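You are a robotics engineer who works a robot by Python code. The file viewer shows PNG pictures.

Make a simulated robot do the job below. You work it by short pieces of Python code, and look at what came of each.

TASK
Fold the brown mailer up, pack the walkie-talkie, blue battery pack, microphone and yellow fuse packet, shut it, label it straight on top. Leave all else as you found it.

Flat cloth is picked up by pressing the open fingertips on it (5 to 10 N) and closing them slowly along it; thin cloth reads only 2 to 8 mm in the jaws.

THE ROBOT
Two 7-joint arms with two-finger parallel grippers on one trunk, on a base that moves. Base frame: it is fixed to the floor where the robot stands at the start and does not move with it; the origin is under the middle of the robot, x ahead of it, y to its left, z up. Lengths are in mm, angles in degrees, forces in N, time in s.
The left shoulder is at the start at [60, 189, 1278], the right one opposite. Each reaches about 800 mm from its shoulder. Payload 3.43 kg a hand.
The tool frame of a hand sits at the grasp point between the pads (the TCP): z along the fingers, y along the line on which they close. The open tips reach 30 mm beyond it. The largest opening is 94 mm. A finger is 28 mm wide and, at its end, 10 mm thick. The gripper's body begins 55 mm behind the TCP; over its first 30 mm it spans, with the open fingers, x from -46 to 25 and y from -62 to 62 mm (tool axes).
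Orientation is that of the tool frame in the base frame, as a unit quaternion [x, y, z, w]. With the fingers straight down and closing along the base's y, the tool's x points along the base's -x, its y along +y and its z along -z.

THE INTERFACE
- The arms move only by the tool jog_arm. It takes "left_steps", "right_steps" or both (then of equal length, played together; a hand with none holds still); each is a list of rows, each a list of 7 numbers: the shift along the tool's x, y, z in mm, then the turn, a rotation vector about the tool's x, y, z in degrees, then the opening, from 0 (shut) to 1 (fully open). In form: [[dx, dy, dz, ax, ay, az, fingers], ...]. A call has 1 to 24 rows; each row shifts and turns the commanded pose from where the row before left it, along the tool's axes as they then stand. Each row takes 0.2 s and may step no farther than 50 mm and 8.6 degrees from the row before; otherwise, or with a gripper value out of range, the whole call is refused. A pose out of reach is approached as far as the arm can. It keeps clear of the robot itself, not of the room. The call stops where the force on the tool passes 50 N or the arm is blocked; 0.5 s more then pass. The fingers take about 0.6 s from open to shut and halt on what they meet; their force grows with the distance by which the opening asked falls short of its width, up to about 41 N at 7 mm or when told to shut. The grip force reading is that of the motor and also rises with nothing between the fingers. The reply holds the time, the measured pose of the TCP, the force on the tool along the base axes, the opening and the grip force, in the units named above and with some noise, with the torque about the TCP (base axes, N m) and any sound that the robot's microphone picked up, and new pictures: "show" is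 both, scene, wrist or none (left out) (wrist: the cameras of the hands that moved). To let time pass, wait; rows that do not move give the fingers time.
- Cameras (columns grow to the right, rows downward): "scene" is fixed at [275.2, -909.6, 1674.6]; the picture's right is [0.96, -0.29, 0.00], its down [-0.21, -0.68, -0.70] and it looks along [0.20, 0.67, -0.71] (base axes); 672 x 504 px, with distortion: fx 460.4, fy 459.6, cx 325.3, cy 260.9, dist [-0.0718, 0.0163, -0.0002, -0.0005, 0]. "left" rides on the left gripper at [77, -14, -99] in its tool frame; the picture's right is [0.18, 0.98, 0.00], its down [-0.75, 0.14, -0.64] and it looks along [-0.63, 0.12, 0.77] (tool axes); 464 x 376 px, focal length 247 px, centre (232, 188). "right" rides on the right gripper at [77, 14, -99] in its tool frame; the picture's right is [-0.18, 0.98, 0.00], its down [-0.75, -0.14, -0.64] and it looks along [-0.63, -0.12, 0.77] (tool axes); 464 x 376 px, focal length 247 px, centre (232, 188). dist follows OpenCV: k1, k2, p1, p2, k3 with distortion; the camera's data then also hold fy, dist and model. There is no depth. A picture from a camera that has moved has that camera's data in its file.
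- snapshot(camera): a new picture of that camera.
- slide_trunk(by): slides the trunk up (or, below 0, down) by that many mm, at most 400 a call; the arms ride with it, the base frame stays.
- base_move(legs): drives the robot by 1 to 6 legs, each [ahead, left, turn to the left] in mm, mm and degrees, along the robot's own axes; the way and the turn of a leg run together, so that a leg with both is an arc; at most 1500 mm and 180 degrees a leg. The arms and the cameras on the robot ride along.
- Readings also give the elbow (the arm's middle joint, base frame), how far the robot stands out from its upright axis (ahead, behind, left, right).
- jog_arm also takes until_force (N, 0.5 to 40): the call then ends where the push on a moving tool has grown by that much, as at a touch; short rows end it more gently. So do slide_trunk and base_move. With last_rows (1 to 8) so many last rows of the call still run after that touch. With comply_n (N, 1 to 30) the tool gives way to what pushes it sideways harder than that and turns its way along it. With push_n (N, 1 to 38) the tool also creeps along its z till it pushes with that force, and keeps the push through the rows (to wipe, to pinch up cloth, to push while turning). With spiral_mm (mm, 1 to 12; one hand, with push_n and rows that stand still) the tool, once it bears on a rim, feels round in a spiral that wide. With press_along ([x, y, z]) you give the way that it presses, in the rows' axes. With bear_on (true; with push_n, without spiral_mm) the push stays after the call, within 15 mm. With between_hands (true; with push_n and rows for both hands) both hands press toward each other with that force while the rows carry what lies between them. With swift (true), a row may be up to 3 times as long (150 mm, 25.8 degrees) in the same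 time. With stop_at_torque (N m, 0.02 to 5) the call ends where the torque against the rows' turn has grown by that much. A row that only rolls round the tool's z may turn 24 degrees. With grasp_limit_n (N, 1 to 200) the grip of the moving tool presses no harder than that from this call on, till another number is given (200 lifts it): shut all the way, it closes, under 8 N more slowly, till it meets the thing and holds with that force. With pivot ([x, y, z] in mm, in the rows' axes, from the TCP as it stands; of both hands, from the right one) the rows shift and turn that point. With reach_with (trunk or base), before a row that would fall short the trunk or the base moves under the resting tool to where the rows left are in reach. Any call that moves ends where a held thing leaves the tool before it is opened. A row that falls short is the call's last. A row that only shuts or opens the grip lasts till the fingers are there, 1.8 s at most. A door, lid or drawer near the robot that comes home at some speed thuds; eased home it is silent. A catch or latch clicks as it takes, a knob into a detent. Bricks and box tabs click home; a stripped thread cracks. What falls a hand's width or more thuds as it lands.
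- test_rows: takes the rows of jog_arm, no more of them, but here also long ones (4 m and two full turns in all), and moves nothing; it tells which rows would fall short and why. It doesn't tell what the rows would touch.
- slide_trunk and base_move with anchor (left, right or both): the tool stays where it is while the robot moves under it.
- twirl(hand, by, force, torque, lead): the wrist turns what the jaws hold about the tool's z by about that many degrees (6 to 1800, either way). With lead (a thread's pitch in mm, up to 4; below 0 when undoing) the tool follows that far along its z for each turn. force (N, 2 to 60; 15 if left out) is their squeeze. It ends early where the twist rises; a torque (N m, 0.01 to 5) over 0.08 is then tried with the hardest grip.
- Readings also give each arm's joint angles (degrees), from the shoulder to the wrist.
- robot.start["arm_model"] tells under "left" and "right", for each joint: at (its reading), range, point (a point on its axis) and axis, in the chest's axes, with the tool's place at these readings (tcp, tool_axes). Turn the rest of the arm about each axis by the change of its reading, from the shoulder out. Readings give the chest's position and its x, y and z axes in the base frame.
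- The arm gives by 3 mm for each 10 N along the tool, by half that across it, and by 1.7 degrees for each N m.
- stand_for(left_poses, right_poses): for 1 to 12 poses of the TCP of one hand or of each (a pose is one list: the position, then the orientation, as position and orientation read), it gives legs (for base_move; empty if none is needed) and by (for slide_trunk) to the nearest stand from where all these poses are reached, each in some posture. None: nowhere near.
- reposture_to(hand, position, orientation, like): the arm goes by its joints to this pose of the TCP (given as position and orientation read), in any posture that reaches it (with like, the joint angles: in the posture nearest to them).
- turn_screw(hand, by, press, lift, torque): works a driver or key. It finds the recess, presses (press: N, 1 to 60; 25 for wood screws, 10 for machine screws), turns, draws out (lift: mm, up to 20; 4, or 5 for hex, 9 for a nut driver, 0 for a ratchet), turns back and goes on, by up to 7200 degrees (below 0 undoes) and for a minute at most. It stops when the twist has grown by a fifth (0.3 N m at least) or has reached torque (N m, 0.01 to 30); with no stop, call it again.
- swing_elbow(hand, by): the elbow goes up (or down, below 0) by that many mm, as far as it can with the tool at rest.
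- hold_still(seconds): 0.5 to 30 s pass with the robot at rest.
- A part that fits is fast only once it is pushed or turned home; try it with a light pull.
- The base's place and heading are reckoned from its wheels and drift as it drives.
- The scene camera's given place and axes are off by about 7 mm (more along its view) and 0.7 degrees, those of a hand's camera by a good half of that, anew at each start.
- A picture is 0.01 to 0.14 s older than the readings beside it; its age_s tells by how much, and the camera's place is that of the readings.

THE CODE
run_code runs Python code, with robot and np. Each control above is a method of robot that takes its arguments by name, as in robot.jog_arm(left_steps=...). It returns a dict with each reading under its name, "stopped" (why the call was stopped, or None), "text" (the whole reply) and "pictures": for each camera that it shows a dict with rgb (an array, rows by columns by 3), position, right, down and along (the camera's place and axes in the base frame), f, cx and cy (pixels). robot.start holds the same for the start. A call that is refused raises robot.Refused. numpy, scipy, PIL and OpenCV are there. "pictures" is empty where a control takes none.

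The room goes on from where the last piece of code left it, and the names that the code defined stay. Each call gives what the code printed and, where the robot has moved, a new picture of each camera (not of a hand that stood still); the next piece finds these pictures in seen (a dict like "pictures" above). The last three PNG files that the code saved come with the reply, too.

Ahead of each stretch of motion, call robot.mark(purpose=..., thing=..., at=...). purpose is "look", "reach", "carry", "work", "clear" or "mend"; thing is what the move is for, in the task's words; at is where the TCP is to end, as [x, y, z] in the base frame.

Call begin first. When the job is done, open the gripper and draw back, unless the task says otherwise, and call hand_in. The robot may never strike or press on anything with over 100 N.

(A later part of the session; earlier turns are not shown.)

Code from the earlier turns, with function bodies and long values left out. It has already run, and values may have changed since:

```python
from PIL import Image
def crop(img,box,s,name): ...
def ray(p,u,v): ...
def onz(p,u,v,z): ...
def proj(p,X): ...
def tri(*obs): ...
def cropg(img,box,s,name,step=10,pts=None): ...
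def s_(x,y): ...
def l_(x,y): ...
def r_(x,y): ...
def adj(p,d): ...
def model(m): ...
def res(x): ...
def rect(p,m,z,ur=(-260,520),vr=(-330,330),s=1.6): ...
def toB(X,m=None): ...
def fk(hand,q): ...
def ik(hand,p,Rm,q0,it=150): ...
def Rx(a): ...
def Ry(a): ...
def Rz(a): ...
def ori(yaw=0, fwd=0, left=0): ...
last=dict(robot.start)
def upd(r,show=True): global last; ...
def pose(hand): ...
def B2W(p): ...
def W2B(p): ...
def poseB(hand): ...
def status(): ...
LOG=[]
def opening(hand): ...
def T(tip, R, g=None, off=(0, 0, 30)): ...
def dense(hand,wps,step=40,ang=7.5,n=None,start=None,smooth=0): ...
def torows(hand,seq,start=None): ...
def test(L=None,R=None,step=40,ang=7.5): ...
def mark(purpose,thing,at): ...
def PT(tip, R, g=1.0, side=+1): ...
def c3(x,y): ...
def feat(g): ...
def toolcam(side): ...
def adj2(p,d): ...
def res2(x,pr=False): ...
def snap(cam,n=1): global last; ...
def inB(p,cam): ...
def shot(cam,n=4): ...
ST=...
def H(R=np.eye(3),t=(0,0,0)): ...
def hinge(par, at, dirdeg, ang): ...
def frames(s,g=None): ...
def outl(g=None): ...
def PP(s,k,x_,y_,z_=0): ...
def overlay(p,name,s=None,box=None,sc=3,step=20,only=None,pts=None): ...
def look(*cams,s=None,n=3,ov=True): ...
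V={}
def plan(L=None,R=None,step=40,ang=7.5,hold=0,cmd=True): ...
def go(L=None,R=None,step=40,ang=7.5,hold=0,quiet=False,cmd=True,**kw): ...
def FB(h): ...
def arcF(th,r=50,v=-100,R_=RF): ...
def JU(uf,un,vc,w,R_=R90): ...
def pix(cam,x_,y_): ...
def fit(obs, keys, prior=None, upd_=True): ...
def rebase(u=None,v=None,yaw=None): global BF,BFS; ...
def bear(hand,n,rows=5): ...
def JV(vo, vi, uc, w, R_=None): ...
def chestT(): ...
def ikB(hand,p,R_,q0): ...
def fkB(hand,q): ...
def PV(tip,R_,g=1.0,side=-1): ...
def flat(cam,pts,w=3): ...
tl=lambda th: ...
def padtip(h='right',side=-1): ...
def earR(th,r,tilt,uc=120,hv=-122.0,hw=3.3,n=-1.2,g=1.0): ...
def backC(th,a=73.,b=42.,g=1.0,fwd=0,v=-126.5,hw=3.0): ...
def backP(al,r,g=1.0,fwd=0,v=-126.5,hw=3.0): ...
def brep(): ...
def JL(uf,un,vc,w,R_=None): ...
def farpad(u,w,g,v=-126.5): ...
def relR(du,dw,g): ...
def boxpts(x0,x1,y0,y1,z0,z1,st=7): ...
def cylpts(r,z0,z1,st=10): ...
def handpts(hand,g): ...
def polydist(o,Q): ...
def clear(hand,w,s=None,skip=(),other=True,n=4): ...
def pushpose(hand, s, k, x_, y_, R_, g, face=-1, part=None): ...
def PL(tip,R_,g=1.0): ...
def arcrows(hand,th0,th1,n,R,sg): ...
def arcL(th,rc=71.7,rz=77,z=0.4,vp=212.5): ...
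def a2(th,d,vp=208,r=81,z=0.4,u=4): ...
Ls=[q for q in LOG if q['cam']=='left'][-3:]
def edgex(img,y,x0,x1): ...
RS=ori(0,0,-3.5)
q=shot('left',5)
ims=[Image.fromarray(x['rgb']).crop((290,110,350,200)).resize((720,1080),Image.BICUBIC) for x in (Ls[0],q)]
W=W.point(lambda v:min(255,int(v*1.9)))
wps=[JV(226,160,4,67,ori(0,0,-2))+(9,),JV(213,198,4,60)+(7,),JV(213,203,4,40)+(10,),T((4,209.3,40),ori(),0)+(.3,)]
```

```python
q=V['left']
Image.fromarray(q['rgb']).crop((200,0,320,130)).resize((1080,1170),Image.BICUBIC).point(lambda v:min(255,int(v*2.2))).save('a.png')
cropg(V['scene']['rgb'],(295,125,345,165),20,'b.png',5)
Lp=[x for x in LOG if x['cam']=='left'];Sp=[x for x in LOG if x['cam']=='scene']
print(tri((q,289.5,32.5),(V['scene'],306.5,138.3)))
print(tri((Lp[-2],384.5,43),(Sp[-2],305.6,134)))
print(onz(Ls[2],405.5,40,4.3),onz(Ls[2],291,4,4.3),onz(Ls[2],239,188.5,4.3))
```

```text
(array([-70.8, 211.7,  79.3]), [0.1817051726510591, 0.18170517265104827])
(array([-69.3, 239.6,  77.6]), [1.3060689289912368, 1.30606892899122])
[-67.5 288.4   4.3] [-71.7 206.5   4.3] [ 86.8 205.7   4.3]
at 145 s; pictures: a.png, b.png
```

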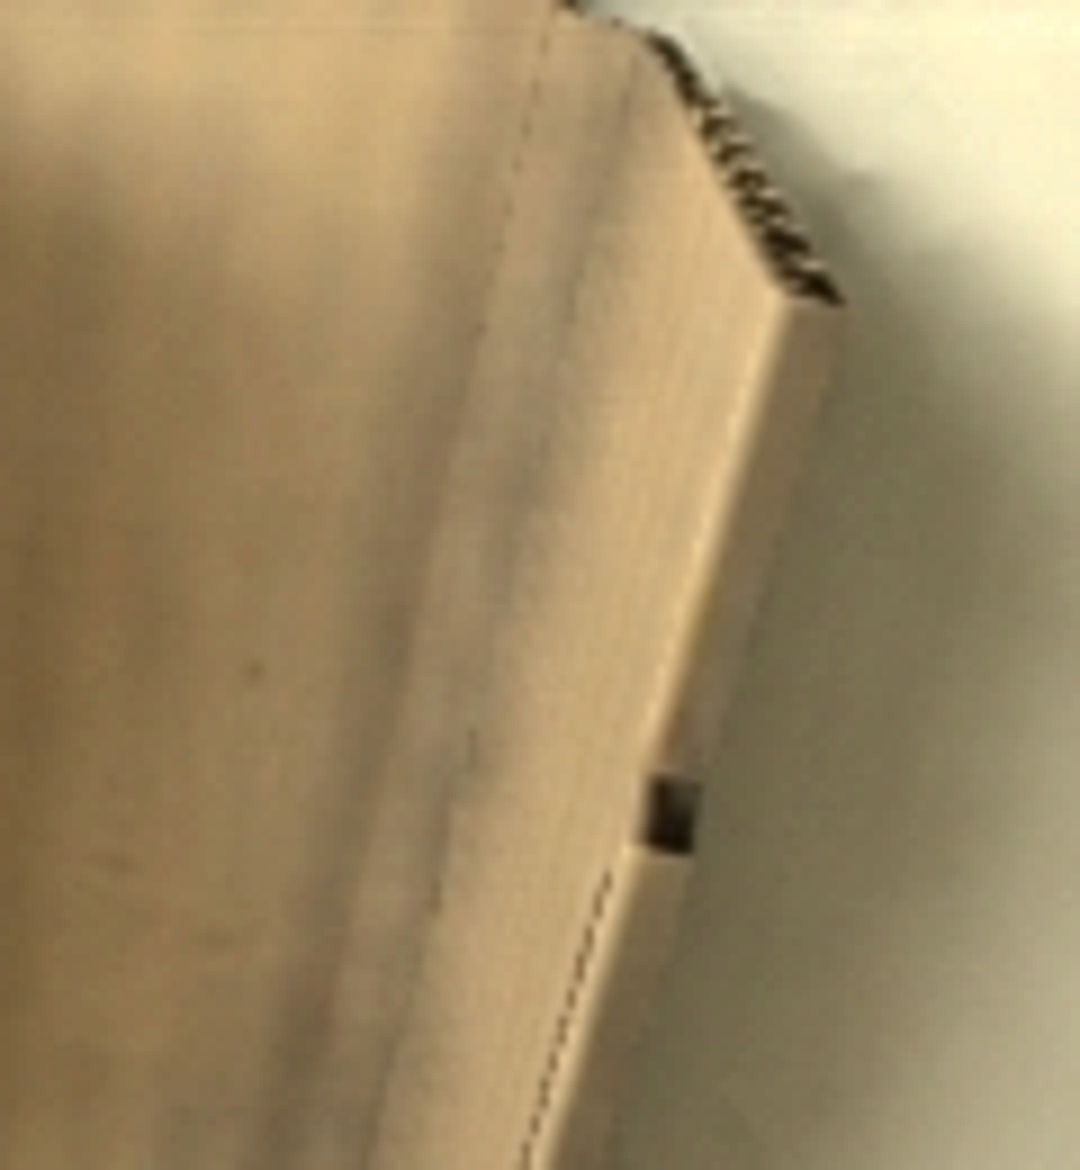

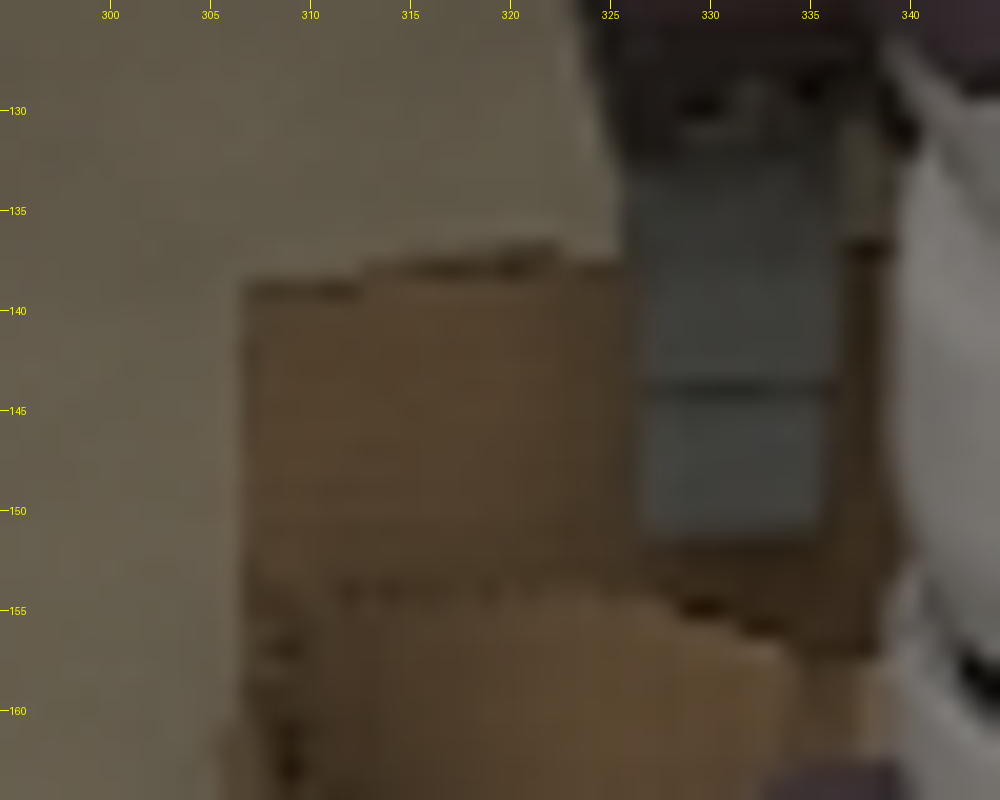

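```python
def wallL(ph,d,u=4):
    t=np.radians(ph);return T((u,128.2+(85.8-d)*np.cos(t),38.3+(85.8-d)*np.sin(t)),ori(),0)
mark('work','left side wall of the brown mailer',wallL(88,.5)[0])
r=go(L=[wallL(1.3,7.5)+(3,)]+[wallL(a,d)+(9,) for a,d in ((7,7.5),(14,7.3),(21,7),(28,6.5),(35,5.8))],step=9)
ST.update(sL=35,pL=5,iL=50)
look('left','scene')
```

```text
left miss [-1.8  1.9 -1.3] [ 0.4 -0.1 -0.2]
t 147.1 stopped None
left tcp [  2.2 195.6 112.9] tip [  2.3 195.8  82.9] z [0.0, 0.01, -1.0] y [0.0, 1.0, 0.01] F [1.3 5.6 2.4] w 7.3 gf 27.0 q [5, 40, 34, 89, -2, 16, 4]
right tcp [   1.7 -125.8   94.6] tip [   1.4 -126.    64.6] z [-0.01, -0.01, -1.0] y [-1.0, -0.01, 0.01] F [-3.8 -0.8 34.3] w 13.2 gf 0.1 q [-12, 52, 26, 80, 0, 23, -84]
  > left joints allow a turn about the tool's z of: [170.0, -170.0]
  > stops so far: 1, the hardest at 62 N
at 147 s; pictures: scene, left, a.png, b.png
```

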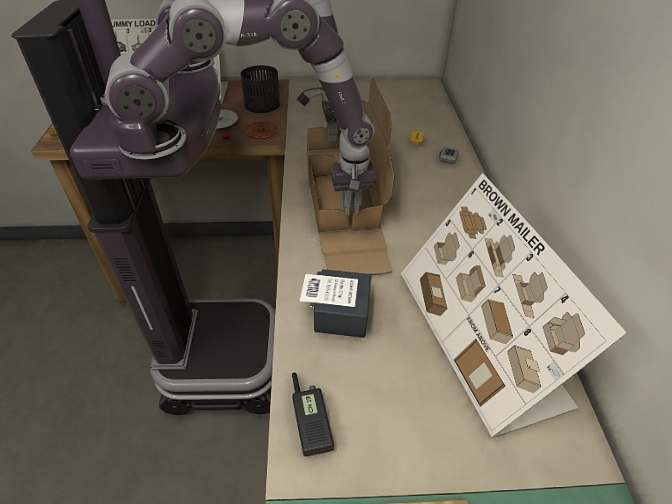

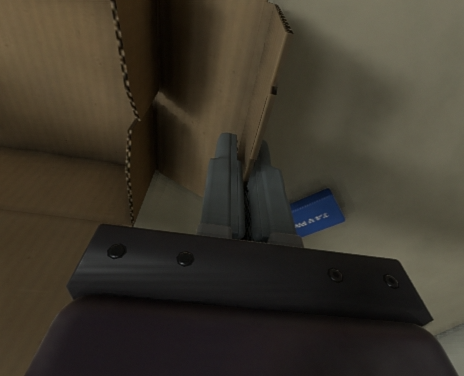

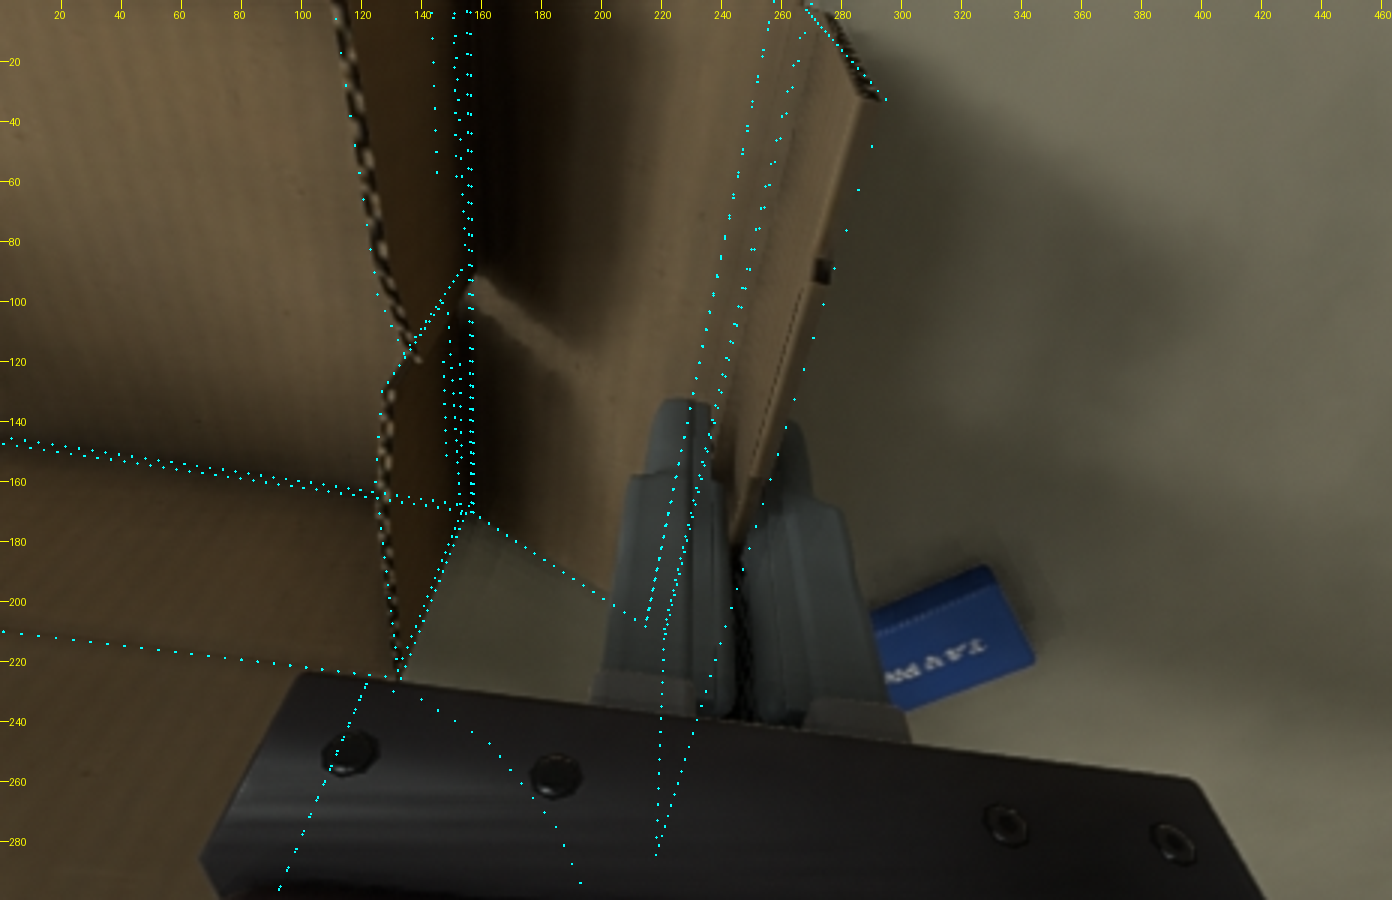

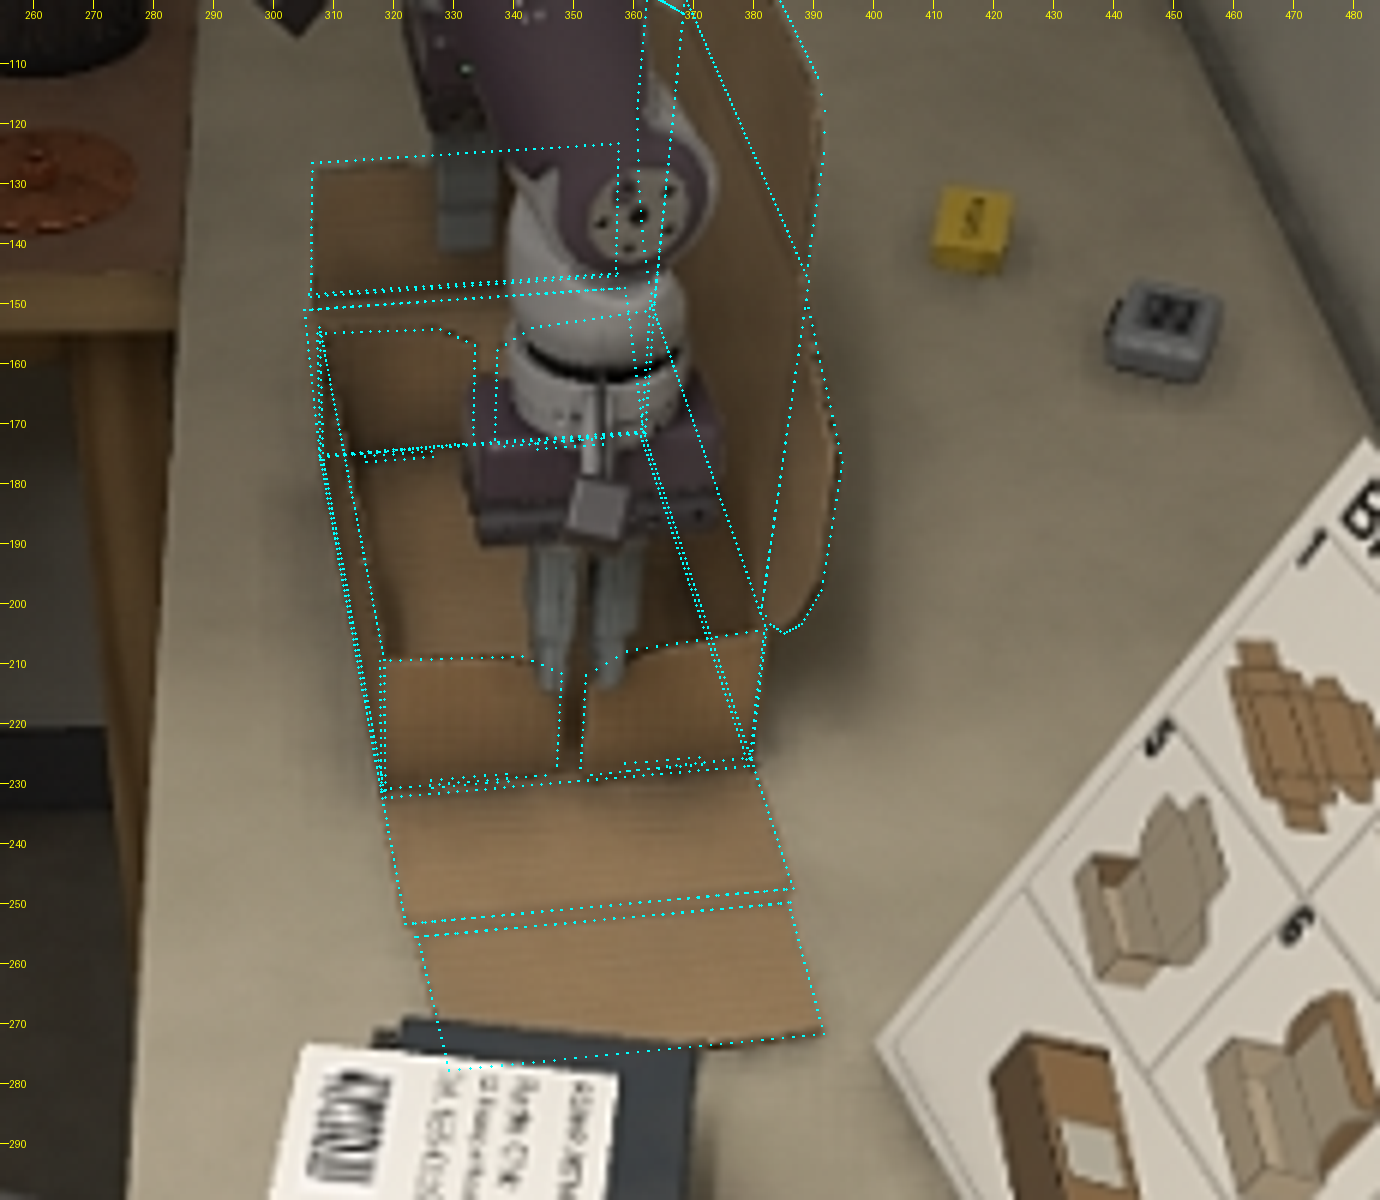

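```python
r=go(L=[wallL(a,d)+(12,) for a,d in ((43,5),(51,4.2),(59,3.3),(67,2.5),(75,1.7),(82,1.1))]+[wallL(88.5,.7)+(6,)],step=12)
ST.update(sL=89,pL=-12,iL=13,lid=0)
look('left','scene')
```

```text
left miss [-2.9 -1.4 -1. ] [ 0.   0.  -0.2]
t 149.1 stopped None
left tcp [  1.1 129.  152.4] tip [  1.1 129.  122.4] z [0.0, 0.0, -1.0] y [0.0, 1.0, 0.0] F [-4.4  2.6  1.2] w 6.7 gf 25.0 q [-5, 36, 32, 91, 0, 21, 12]
right tcp [   1.6 -126.2   94.7] tip [   1.3 -126.4   64.7] z [-0.01, -0.01, -1.0] y [-1.0, -0.01, 0.01] F [-2.8 -0.6 34.8] w 13.3 gf 0.1 q [-12, 52, 26, 80, 0, 23, -84]
  > left joints allow a turn about the tool's z of: [180.0, -160.0]
  > stops so far: 1, the hardest at 62 N
at 149 s; pictures: scene, left, a.png, b.png
```

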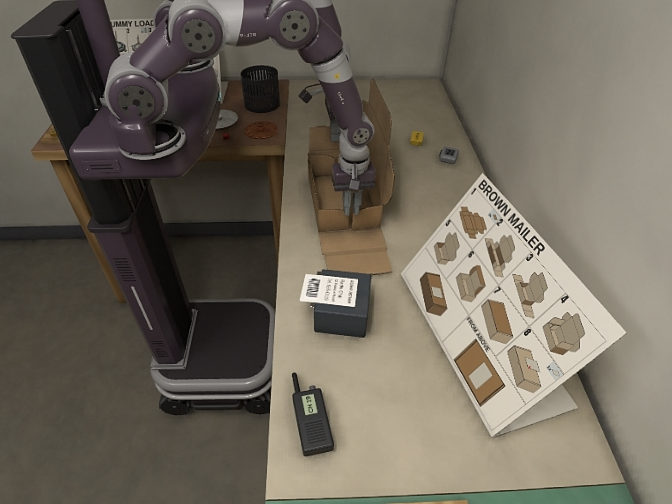

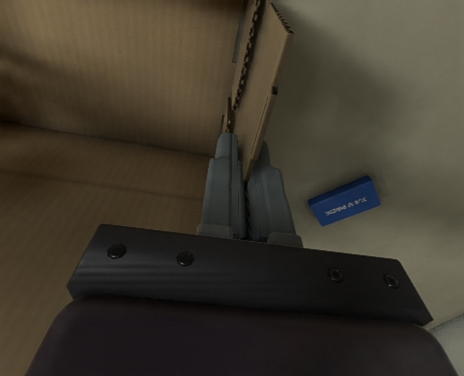

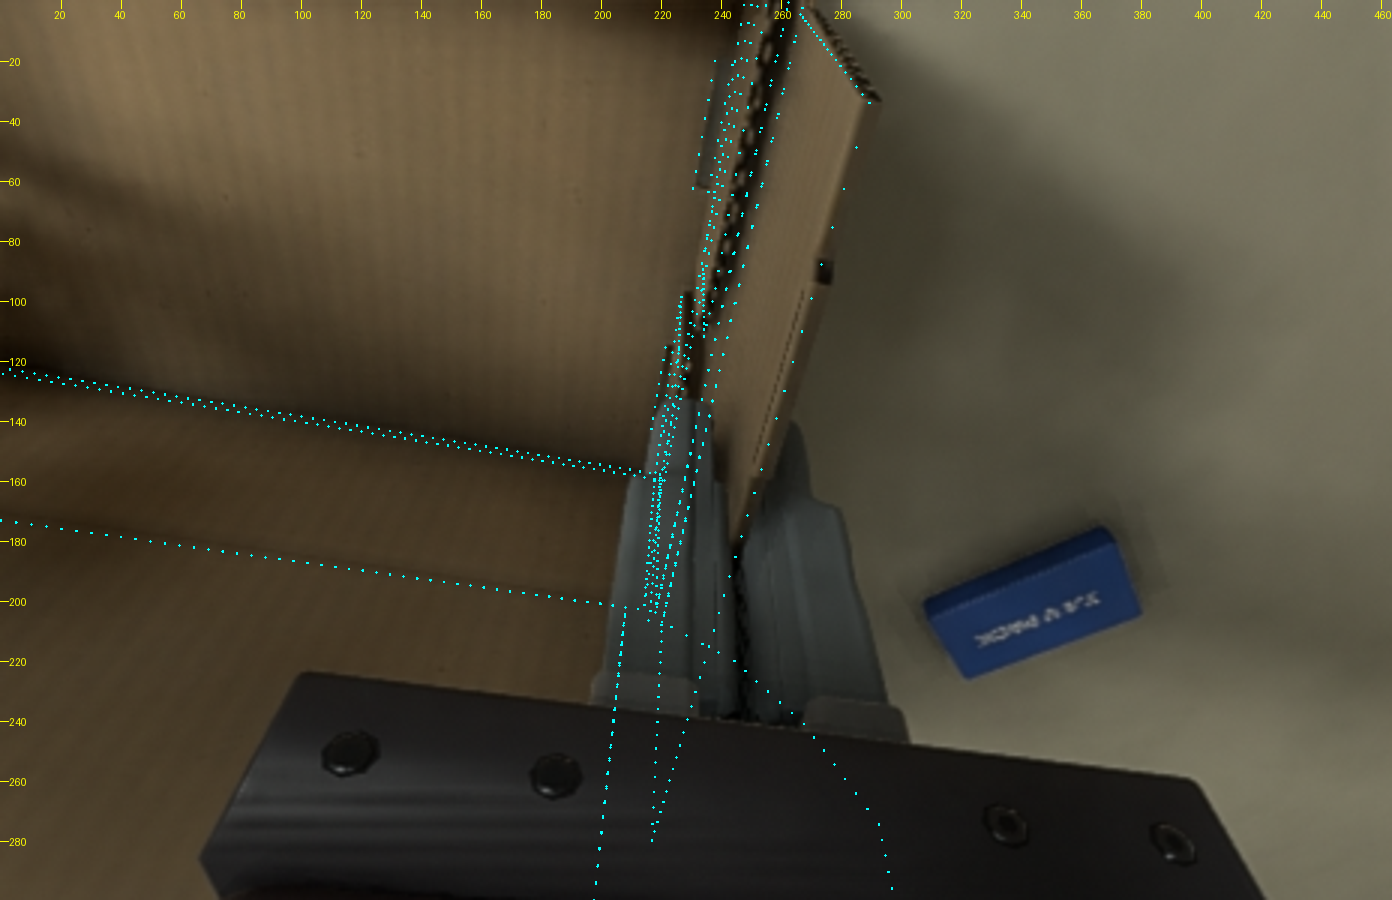

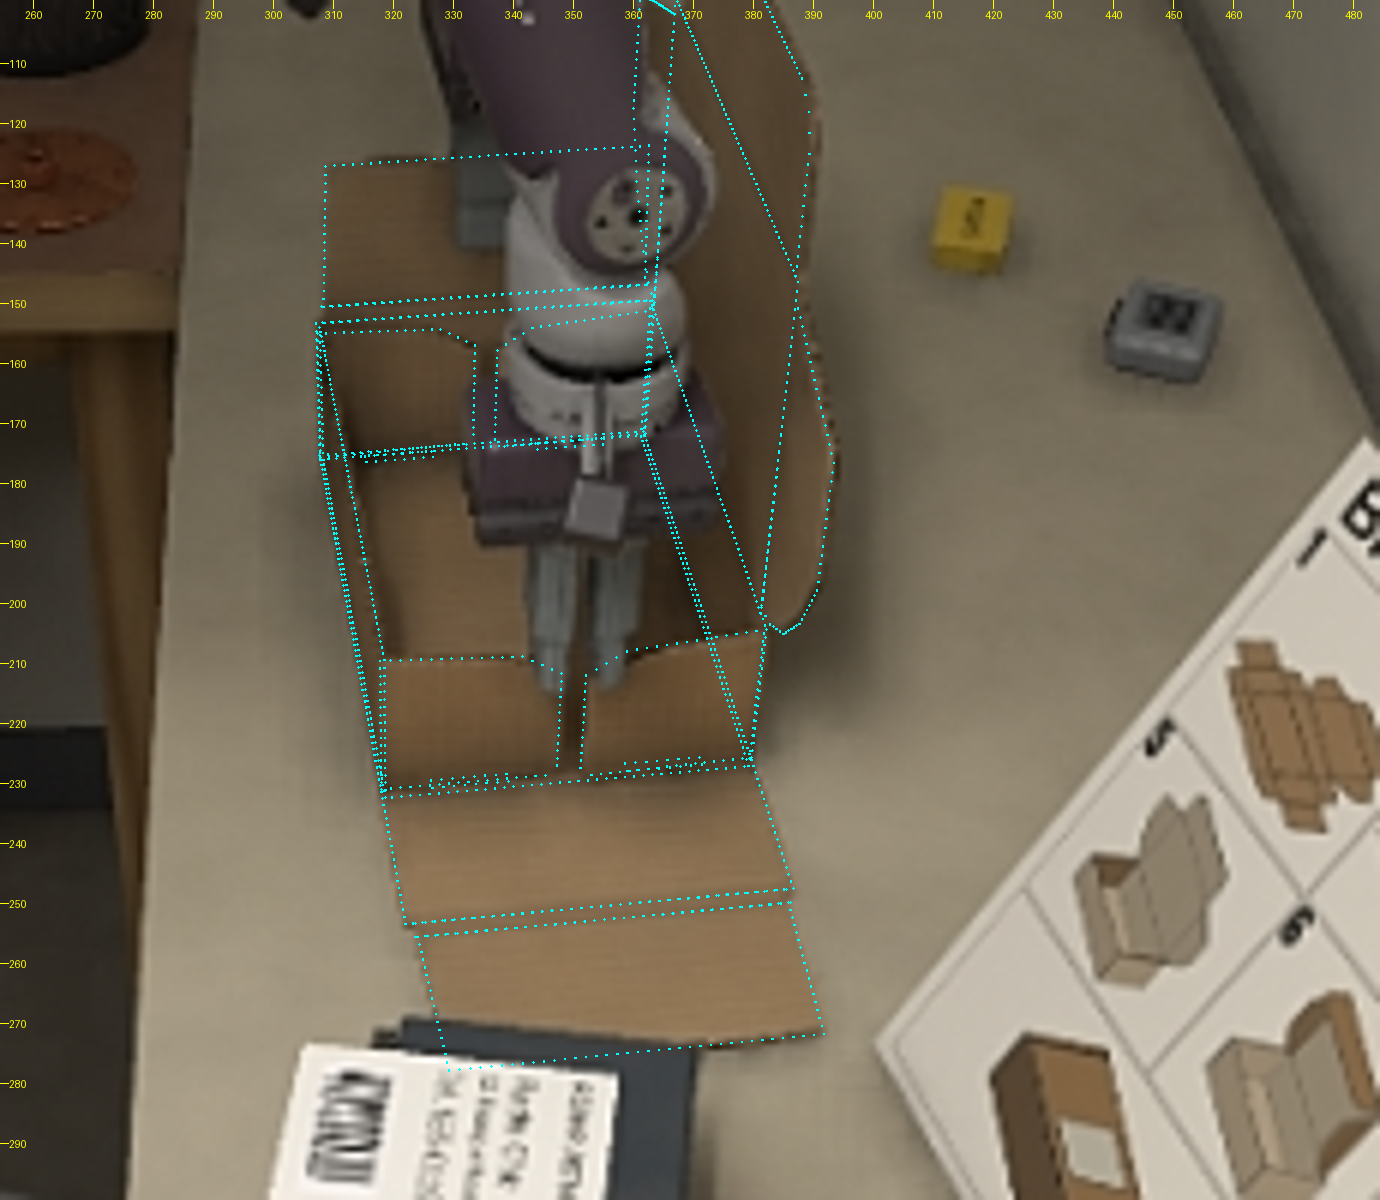

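```python
def roll(a,d,pv=(129,88),u=3,sg=1):
    t=np.radians(a);return np.array([u,sg*(pv[0]-d*np.sin(t)+1.5*np.cos(t)),pv[1]+d*np.cos(t)+1.5*np.sin(t)])
Rv=ori()
mark('work','left inner wall of the brown mailer',PL(roll(90,60),Rv,.3)[0])
wps=[T((3,129,123),Rv,.2)+(.8,),JV(135,109,3,136)+(8,),PL(roll(3,62),Rv,.3)+(8,)]+[PL(roll(a,d),Rv,.3)+(10,) for a,d in ((12,60),(22,57.5),(32,55.5),(42,54.5),(52,55),(62,56.5),(72,58),(81,59),(90,60))]
for w in wps[3::2]: print(clear('left',w,skip=('iL','pL','sL')))
r=go(L=wps,step=10,cmd=False)
ST.update(sL=90,pL=10,iL=80)
print(padtip('left',1))
look('left','scene')
```

```text
[(34.8, 'body', 'lid'), (34.8, 'body', 'tk'), (35.0, 'body', 'dL'), (42.9, 'wrist', 'tk')]
[(34.6, 'body', 'lid'), (34.6, 'body', 'tk'), (37.9, 'body', 'dL'), (42.8, 'wrist', 'tk')]
[(34.5, 'body', 'lid'), (34.5, 'body', 'tk'), (38.0, 'wrist', 'tk'), (45.4, 'body', 'dL')]
[(32.8, 'wrist', 'tk'), (34.4, 'body', 'lid'), (34.4, 'body', 'tk'), (42.5, 'wrist', 'lid')]
[(32.5, 'wrist', 'tk'), (34.3, 'body', 'lid'), (38.3, 'body', 'tk'), (42.5, 'wrist', 'lid')]
left miss [ 2.6  1.2 -0.6] [-0.1 -0.1  0.1]
t 153.5 stopped None
left tcp [  5.6  56.1 118.9] tip [ 5.7 56.  88.9] z [0.0, -0.0, -1.0] y [-0.0, 1.0, -0.0] F [1.4 0.3 1.4] w 28.4 gf 0.1 q [-15, 44, 31, 83, 0, 22, 22]
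right tcp [   1.7 -126.5   94.7] tip [   1.4 -126.7   64.7] z [-0.01, -0.01, -1.0] y [-1.0, -0.01, 0.01] F [-2.5 -0.9 33.7] w 13.3 gf 0.1 q [-13, 52, 26, 80, 0, 23, -84]
  > left joints allow a turn about the tool's z of: [190.0, -150.0]
  > stops so far: 1, the hardest at 62 N
[ 5.7 70.2 88.9]
at 154 s; pictures: scene, left, a.png, b.png
```

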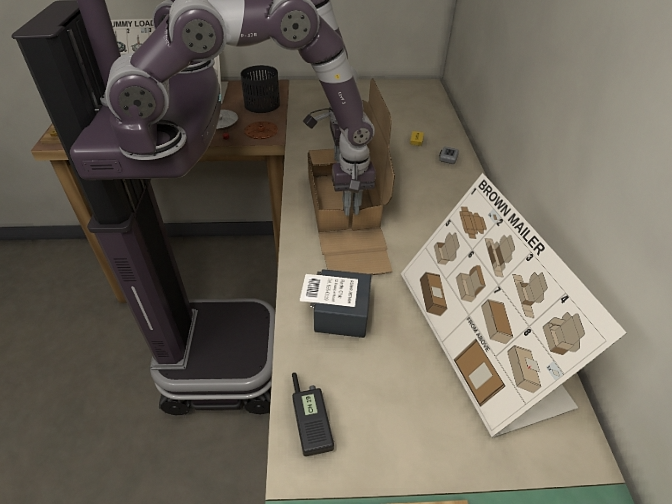

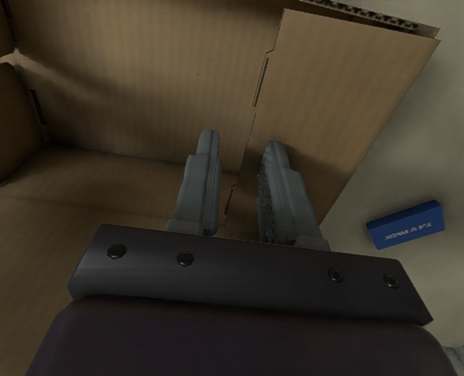

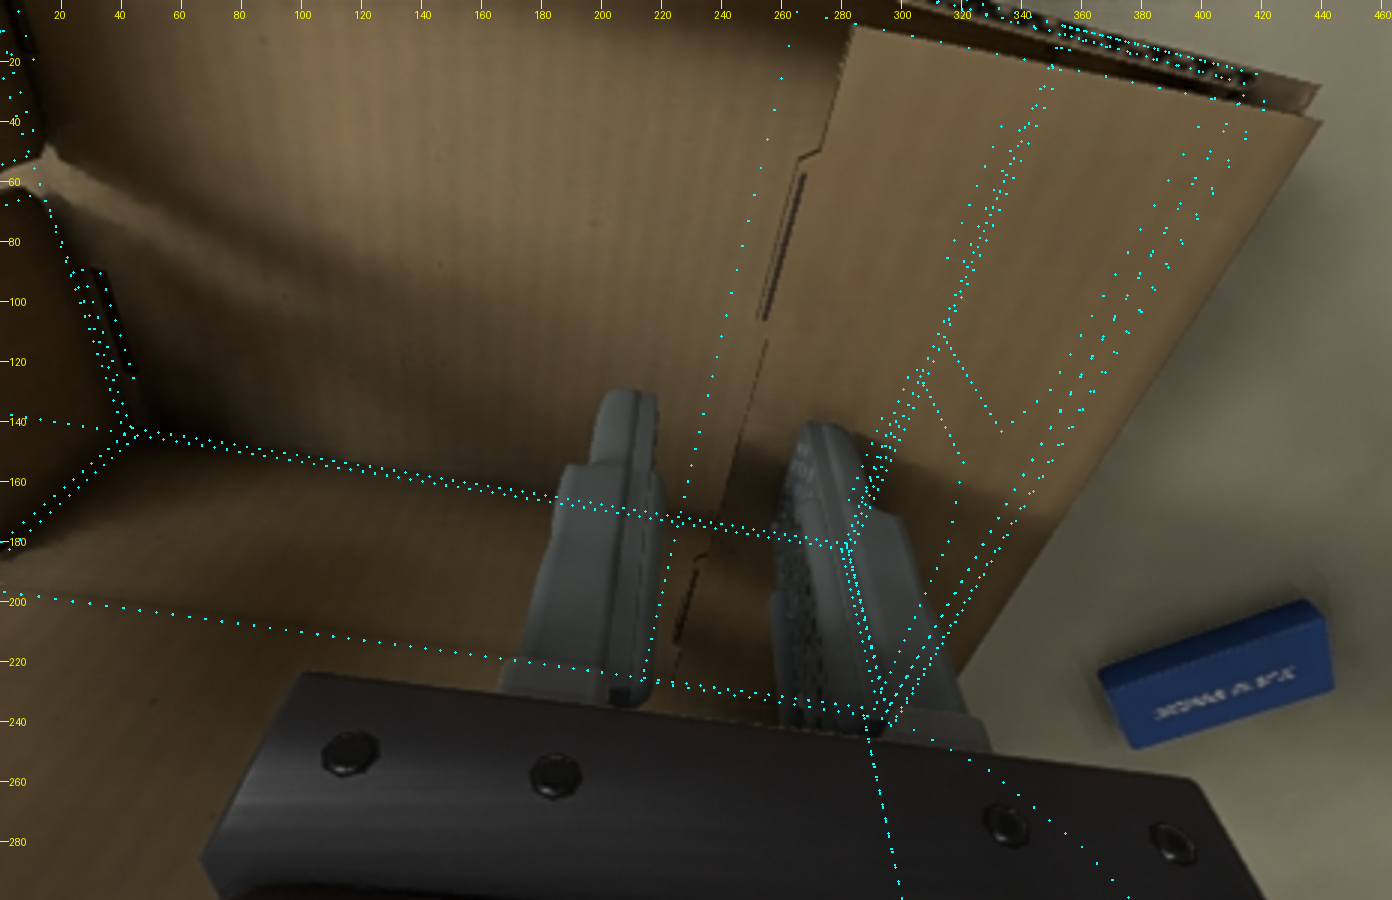

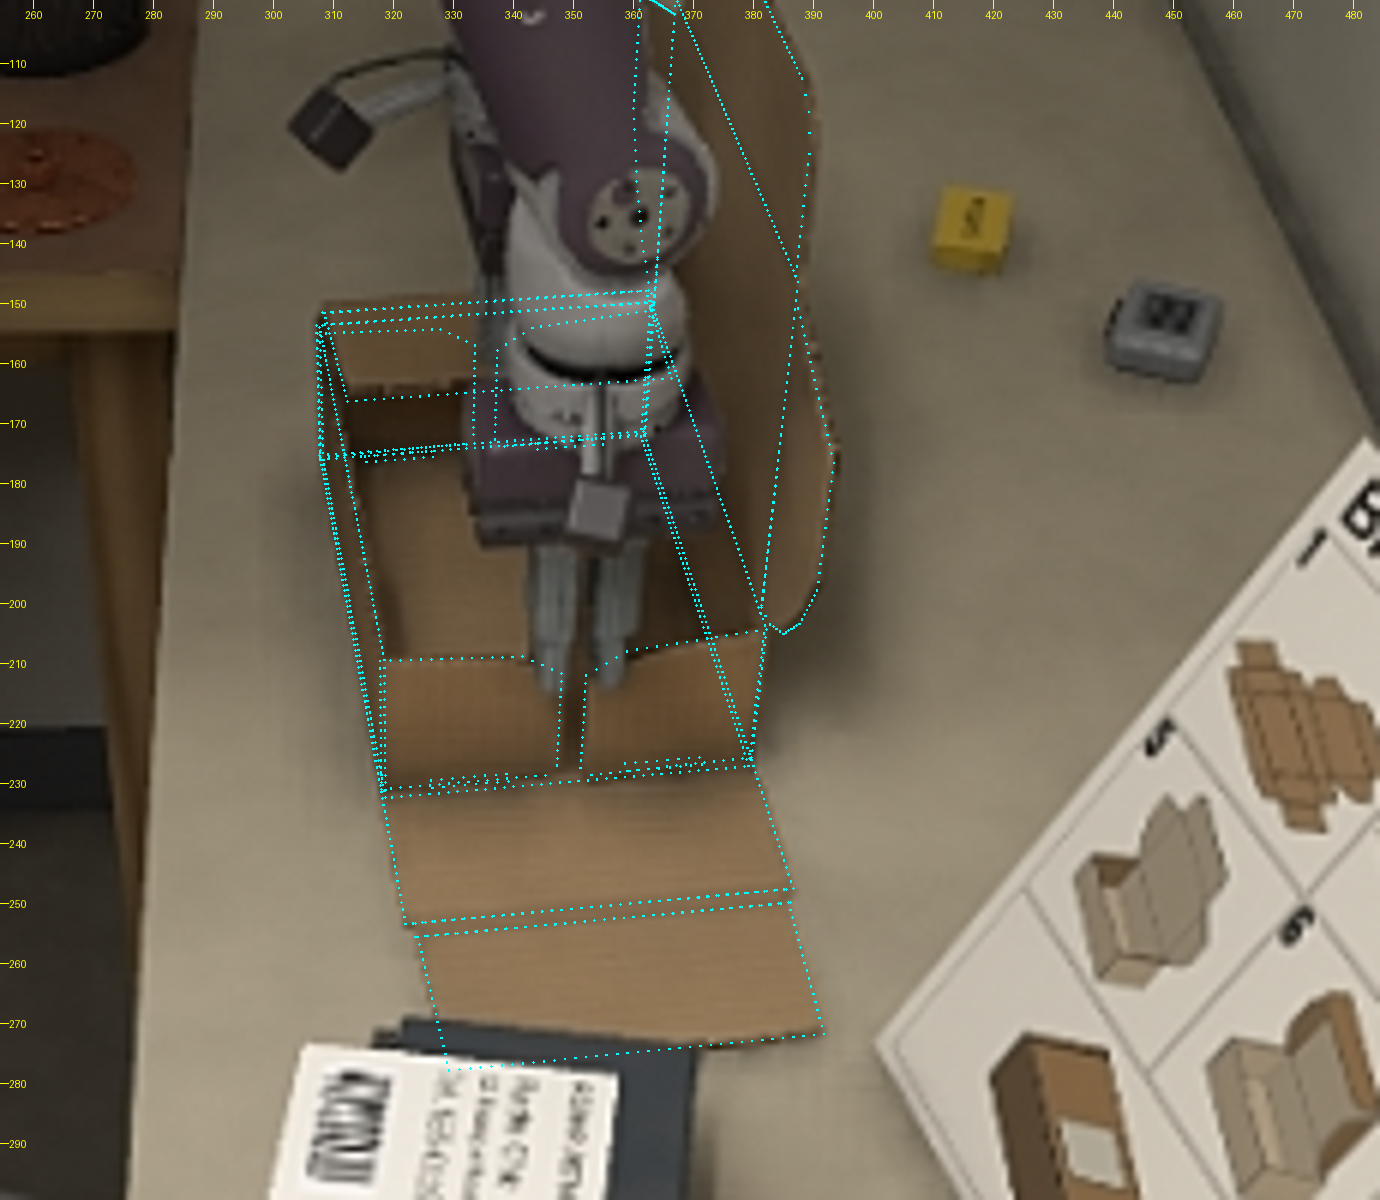

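```python
flat('left',[(852,25),(1322,121),(742,460),(675,680),(958,680)],89)
flat('left',[(1322,85),(1255,70)],80.5)
fit([('left',('iL',75,75.5,-1.5),852,25),('left',('iL',0,78,-1.5),1322,121),('left',('sL',78,82,-1.5),1322,85),('scene',('iL',75,75.5,-1.5),340,385),('scene',('iL',0,78,-1.5),324,302)],['sL','pL','iL','u'],upd_=False)
print(last['left_ft_torque'])
```

```text
(852, 25) [-72.7  60.1  89. ]
(1322, 121) [-74.9 135.1  89. ]
(742, 460) [ 1.8 61.2 89. ]
(675, 680) [72.8 59.3 89. ]
(958, 680) [ 58.2 133.9  89. ]
(1322, 85) [-79.  137.8  80.5]
(1255, 70) [-78.8 126.   80.5]
{'sL': np.float64(83.5), 'pL': np.float64(21.7), 'iL': np.float64(74.7), 'u': np.float64(2.0)} res [0.7, -0.8, -0.4, -0.1, -0.3, 0.6, 0.7, 0.3, -0.4, -0.4]
[-0.03, -0.05, -0.02]
at 154 s; pictures: none, as the robot has not moved
```

```python
ST.update(sL=83.5,pL=21.7,iL=74.7,u=2.2)
Rm3=ori(0,0,-3);Rp8=ori(0,0,8)
mark('work','left inner wall of the brown mailer',PV((5,68,86.5),Rp8,.9)[0])
wps=[PL((5.5,70.2,86.5),Rm3,.2)+(4,),PL((5.5,70.2,86.3),Rm3,.02)+(4,),T((5.5,69.3,86.3),ori(0,0,-3),0.0)+(.1,),T((5.5,69.3,87),Rp8,0.02)+(6,),PV((5.5,68.5,87),Rp8,.9)+(8,)]
r=go(L=wps,step=8,cmd=False)
print(padtip('left',-1),padtip('left',1))
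look('left','scene')
```

```text
left miss [-0.4 -0.7 -1.2] [-0.2  0.3 -0. ]
t 156.9 stopped None
left tcp [  5.1 105.5 121.4] tip [  4.9 109.6  91.7] z [-0.0, 0.14, -0.99] y [0.0, 0.99, 0.14] F [0.9 0.1 1.4] w 84.5 gf 0.2 q [-12, 42, 32, 85, -18, 25, 35]
right tcp [   1.7 -126.7   94.6] tip [   1.4 -126.9   64.6] z [-0.01, -0.01, -1.0] y [-1.0, -0.01, 0.01] F [-1.9 -1.2 32.9] w 13.4 gf 0.0 q [-13, 52, 26, 80, 0, 23, -84]
  > left joints allow a turn about the tool's z of: [210.0, -140.0]
  > stops so far: 1, the hardest at 62 N
[ 4.9 67.7 85.9] [  4.9 151.5  97.4]
at 157 s; pictures: scene, left, a.png, b.png
```

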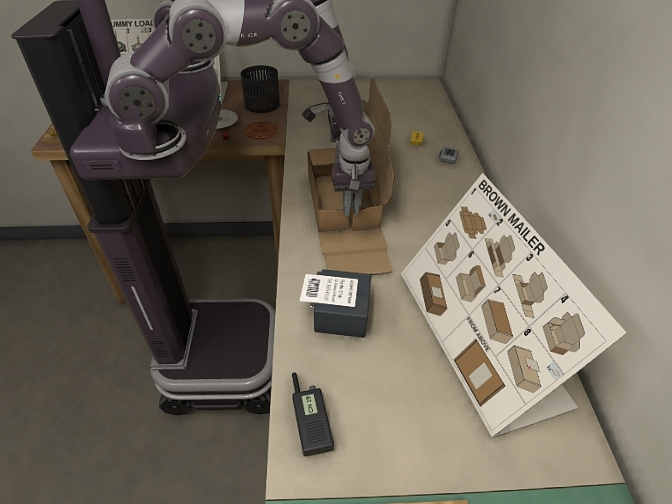

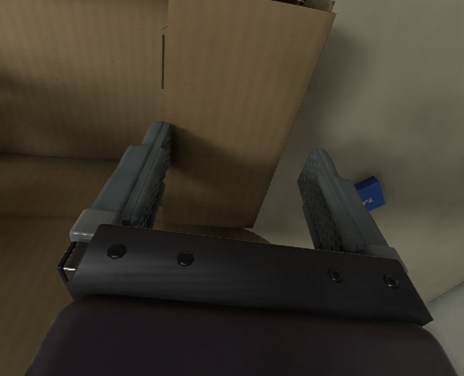

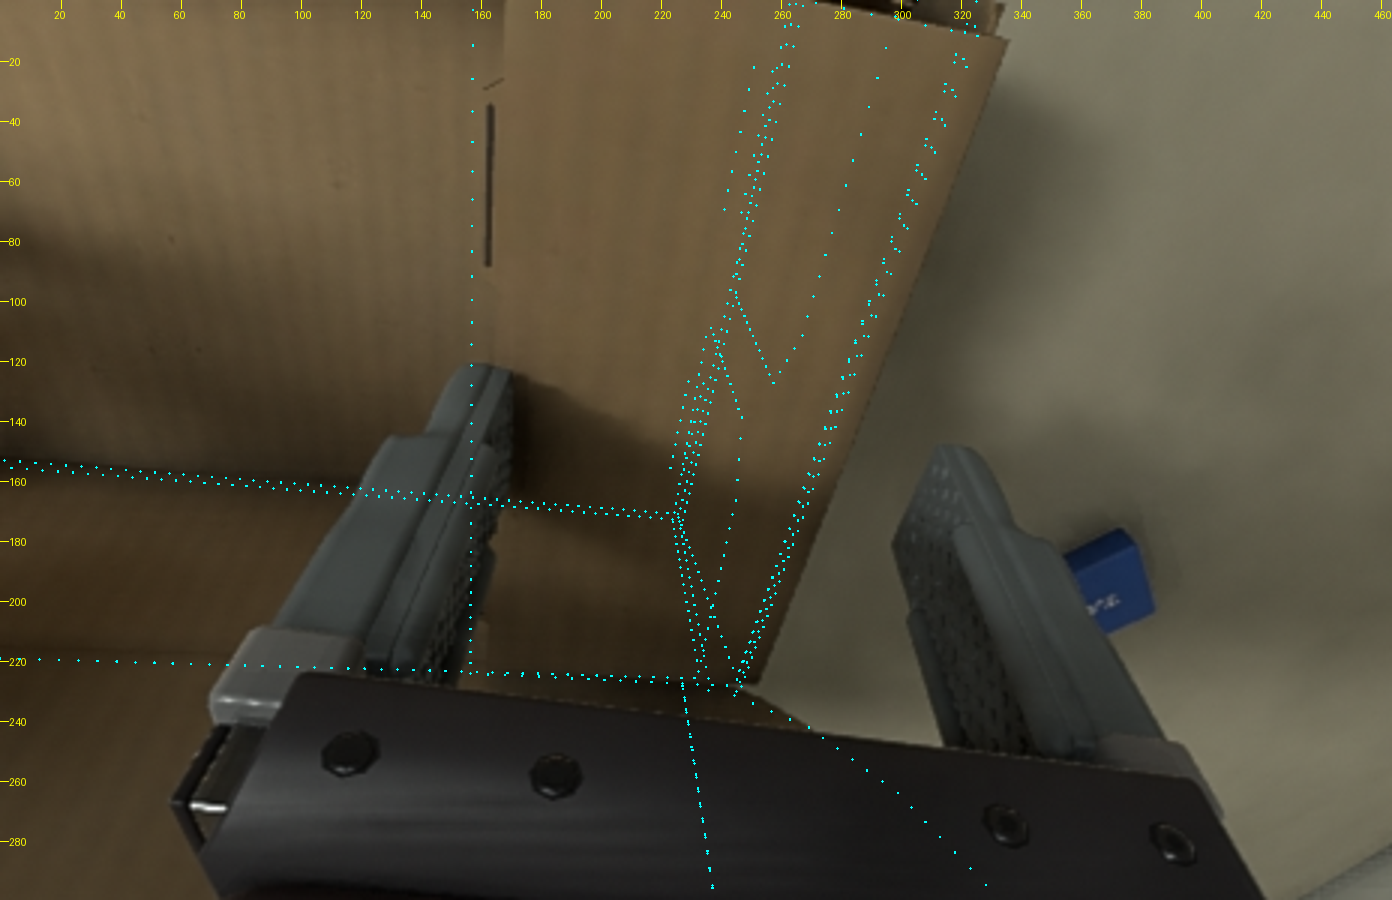

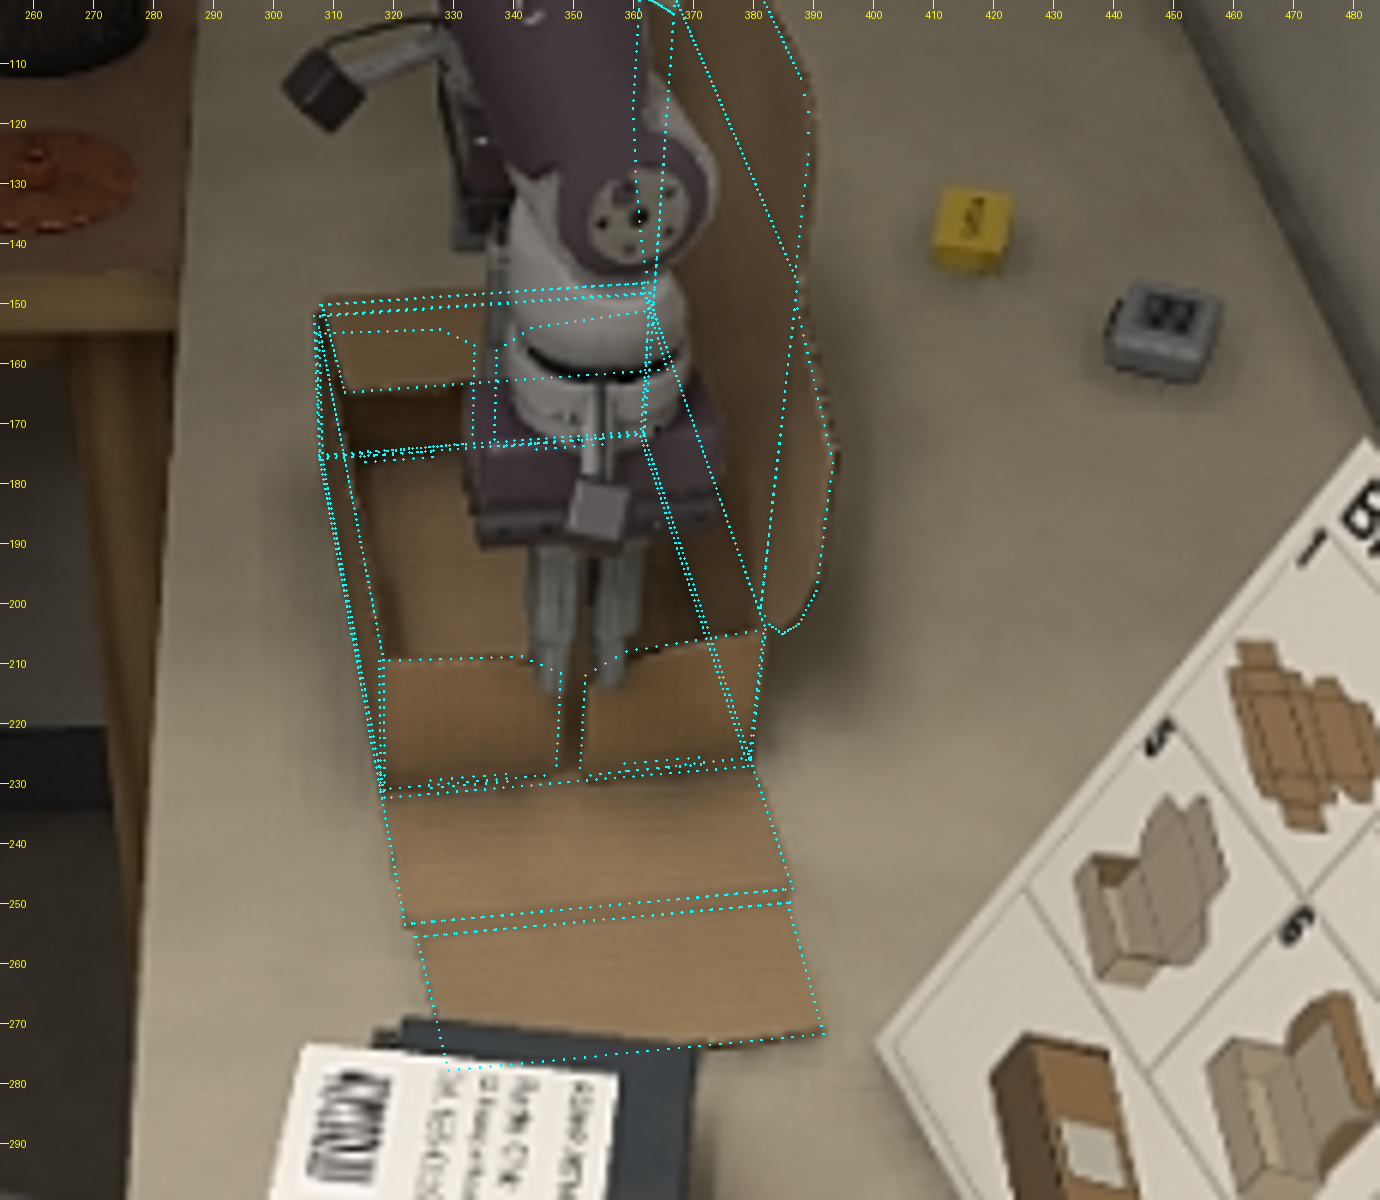

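```python
def AS(vi,vo,w,tilt=0,fwd=0,u=5,sg=1):
    # astride a side wall: inner pad corner at (vi,w), outer pad at vo
    R_=ori(0,fwd,tilt*sg);g=(vo-vi)/np.cos(np.radians(tilt))/94
    return T((u,sg*vi,w),R_,g,off=(14*(fwd>0),-sg*47*g,30)) if fwd==0 else T((u-14*np.cos(np.radians(fwd)),sg*vi,w),R_,g,off=(14,-sg*47*g,30))
wps=[AS(68.5,152.5,81,0)+(6,),AS(70,153,76,-6)+(6,),AS(79,143,72,-5)+(2.2,),AS(89,133,67,-3)+(2.2,),AS(93,132,55)+(6,),AS(101,131.5,42)+(6,)]
mark('work','left inner wall of the brown mailer',wps[-1][0])
r=go(L=wps,step=8,ang=5,cmd=False)
print(padtip('left',-1),padtip('left',1))
ST.update(sL=90,pL=25,iL=125)
look('left','scene')
```

```text
left miss [-1.   1.   0.8] [-0.2 -0.2  0. ]
t 160.2 stopped None
left tcp [  4.  117.2  72.8] tip [  4.1 117.1  42.8] z [0.0, -0.0, -1.0] y [-0.0, 1.0, -0.0] F [1.8 2.6 1.7] w 31.0 gf 3.2 q [-7, 50, 31, 84, 0, 14, 13]
right tcp [   1.7 -126.3   94.6] tip [   1.4 -126.5   64.6] z [-0.01, -0.01, -1.0] y [-1.0, -0.01, 0.01] F [-1.5 -1.6 32.9] w 13.4 gf 0.1 q [-12, 52, 26, 80, 0, 23, -84]
  > left joints allow a turn about the tool's z of: [180.0, -150.0]
  > stops so far: 1, the hardest at 62 N
[  4.1 101.6  42.9] [  4.1 132.6  42.7]
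at 160 s; pictures: scene, left, a.png, b.png
```

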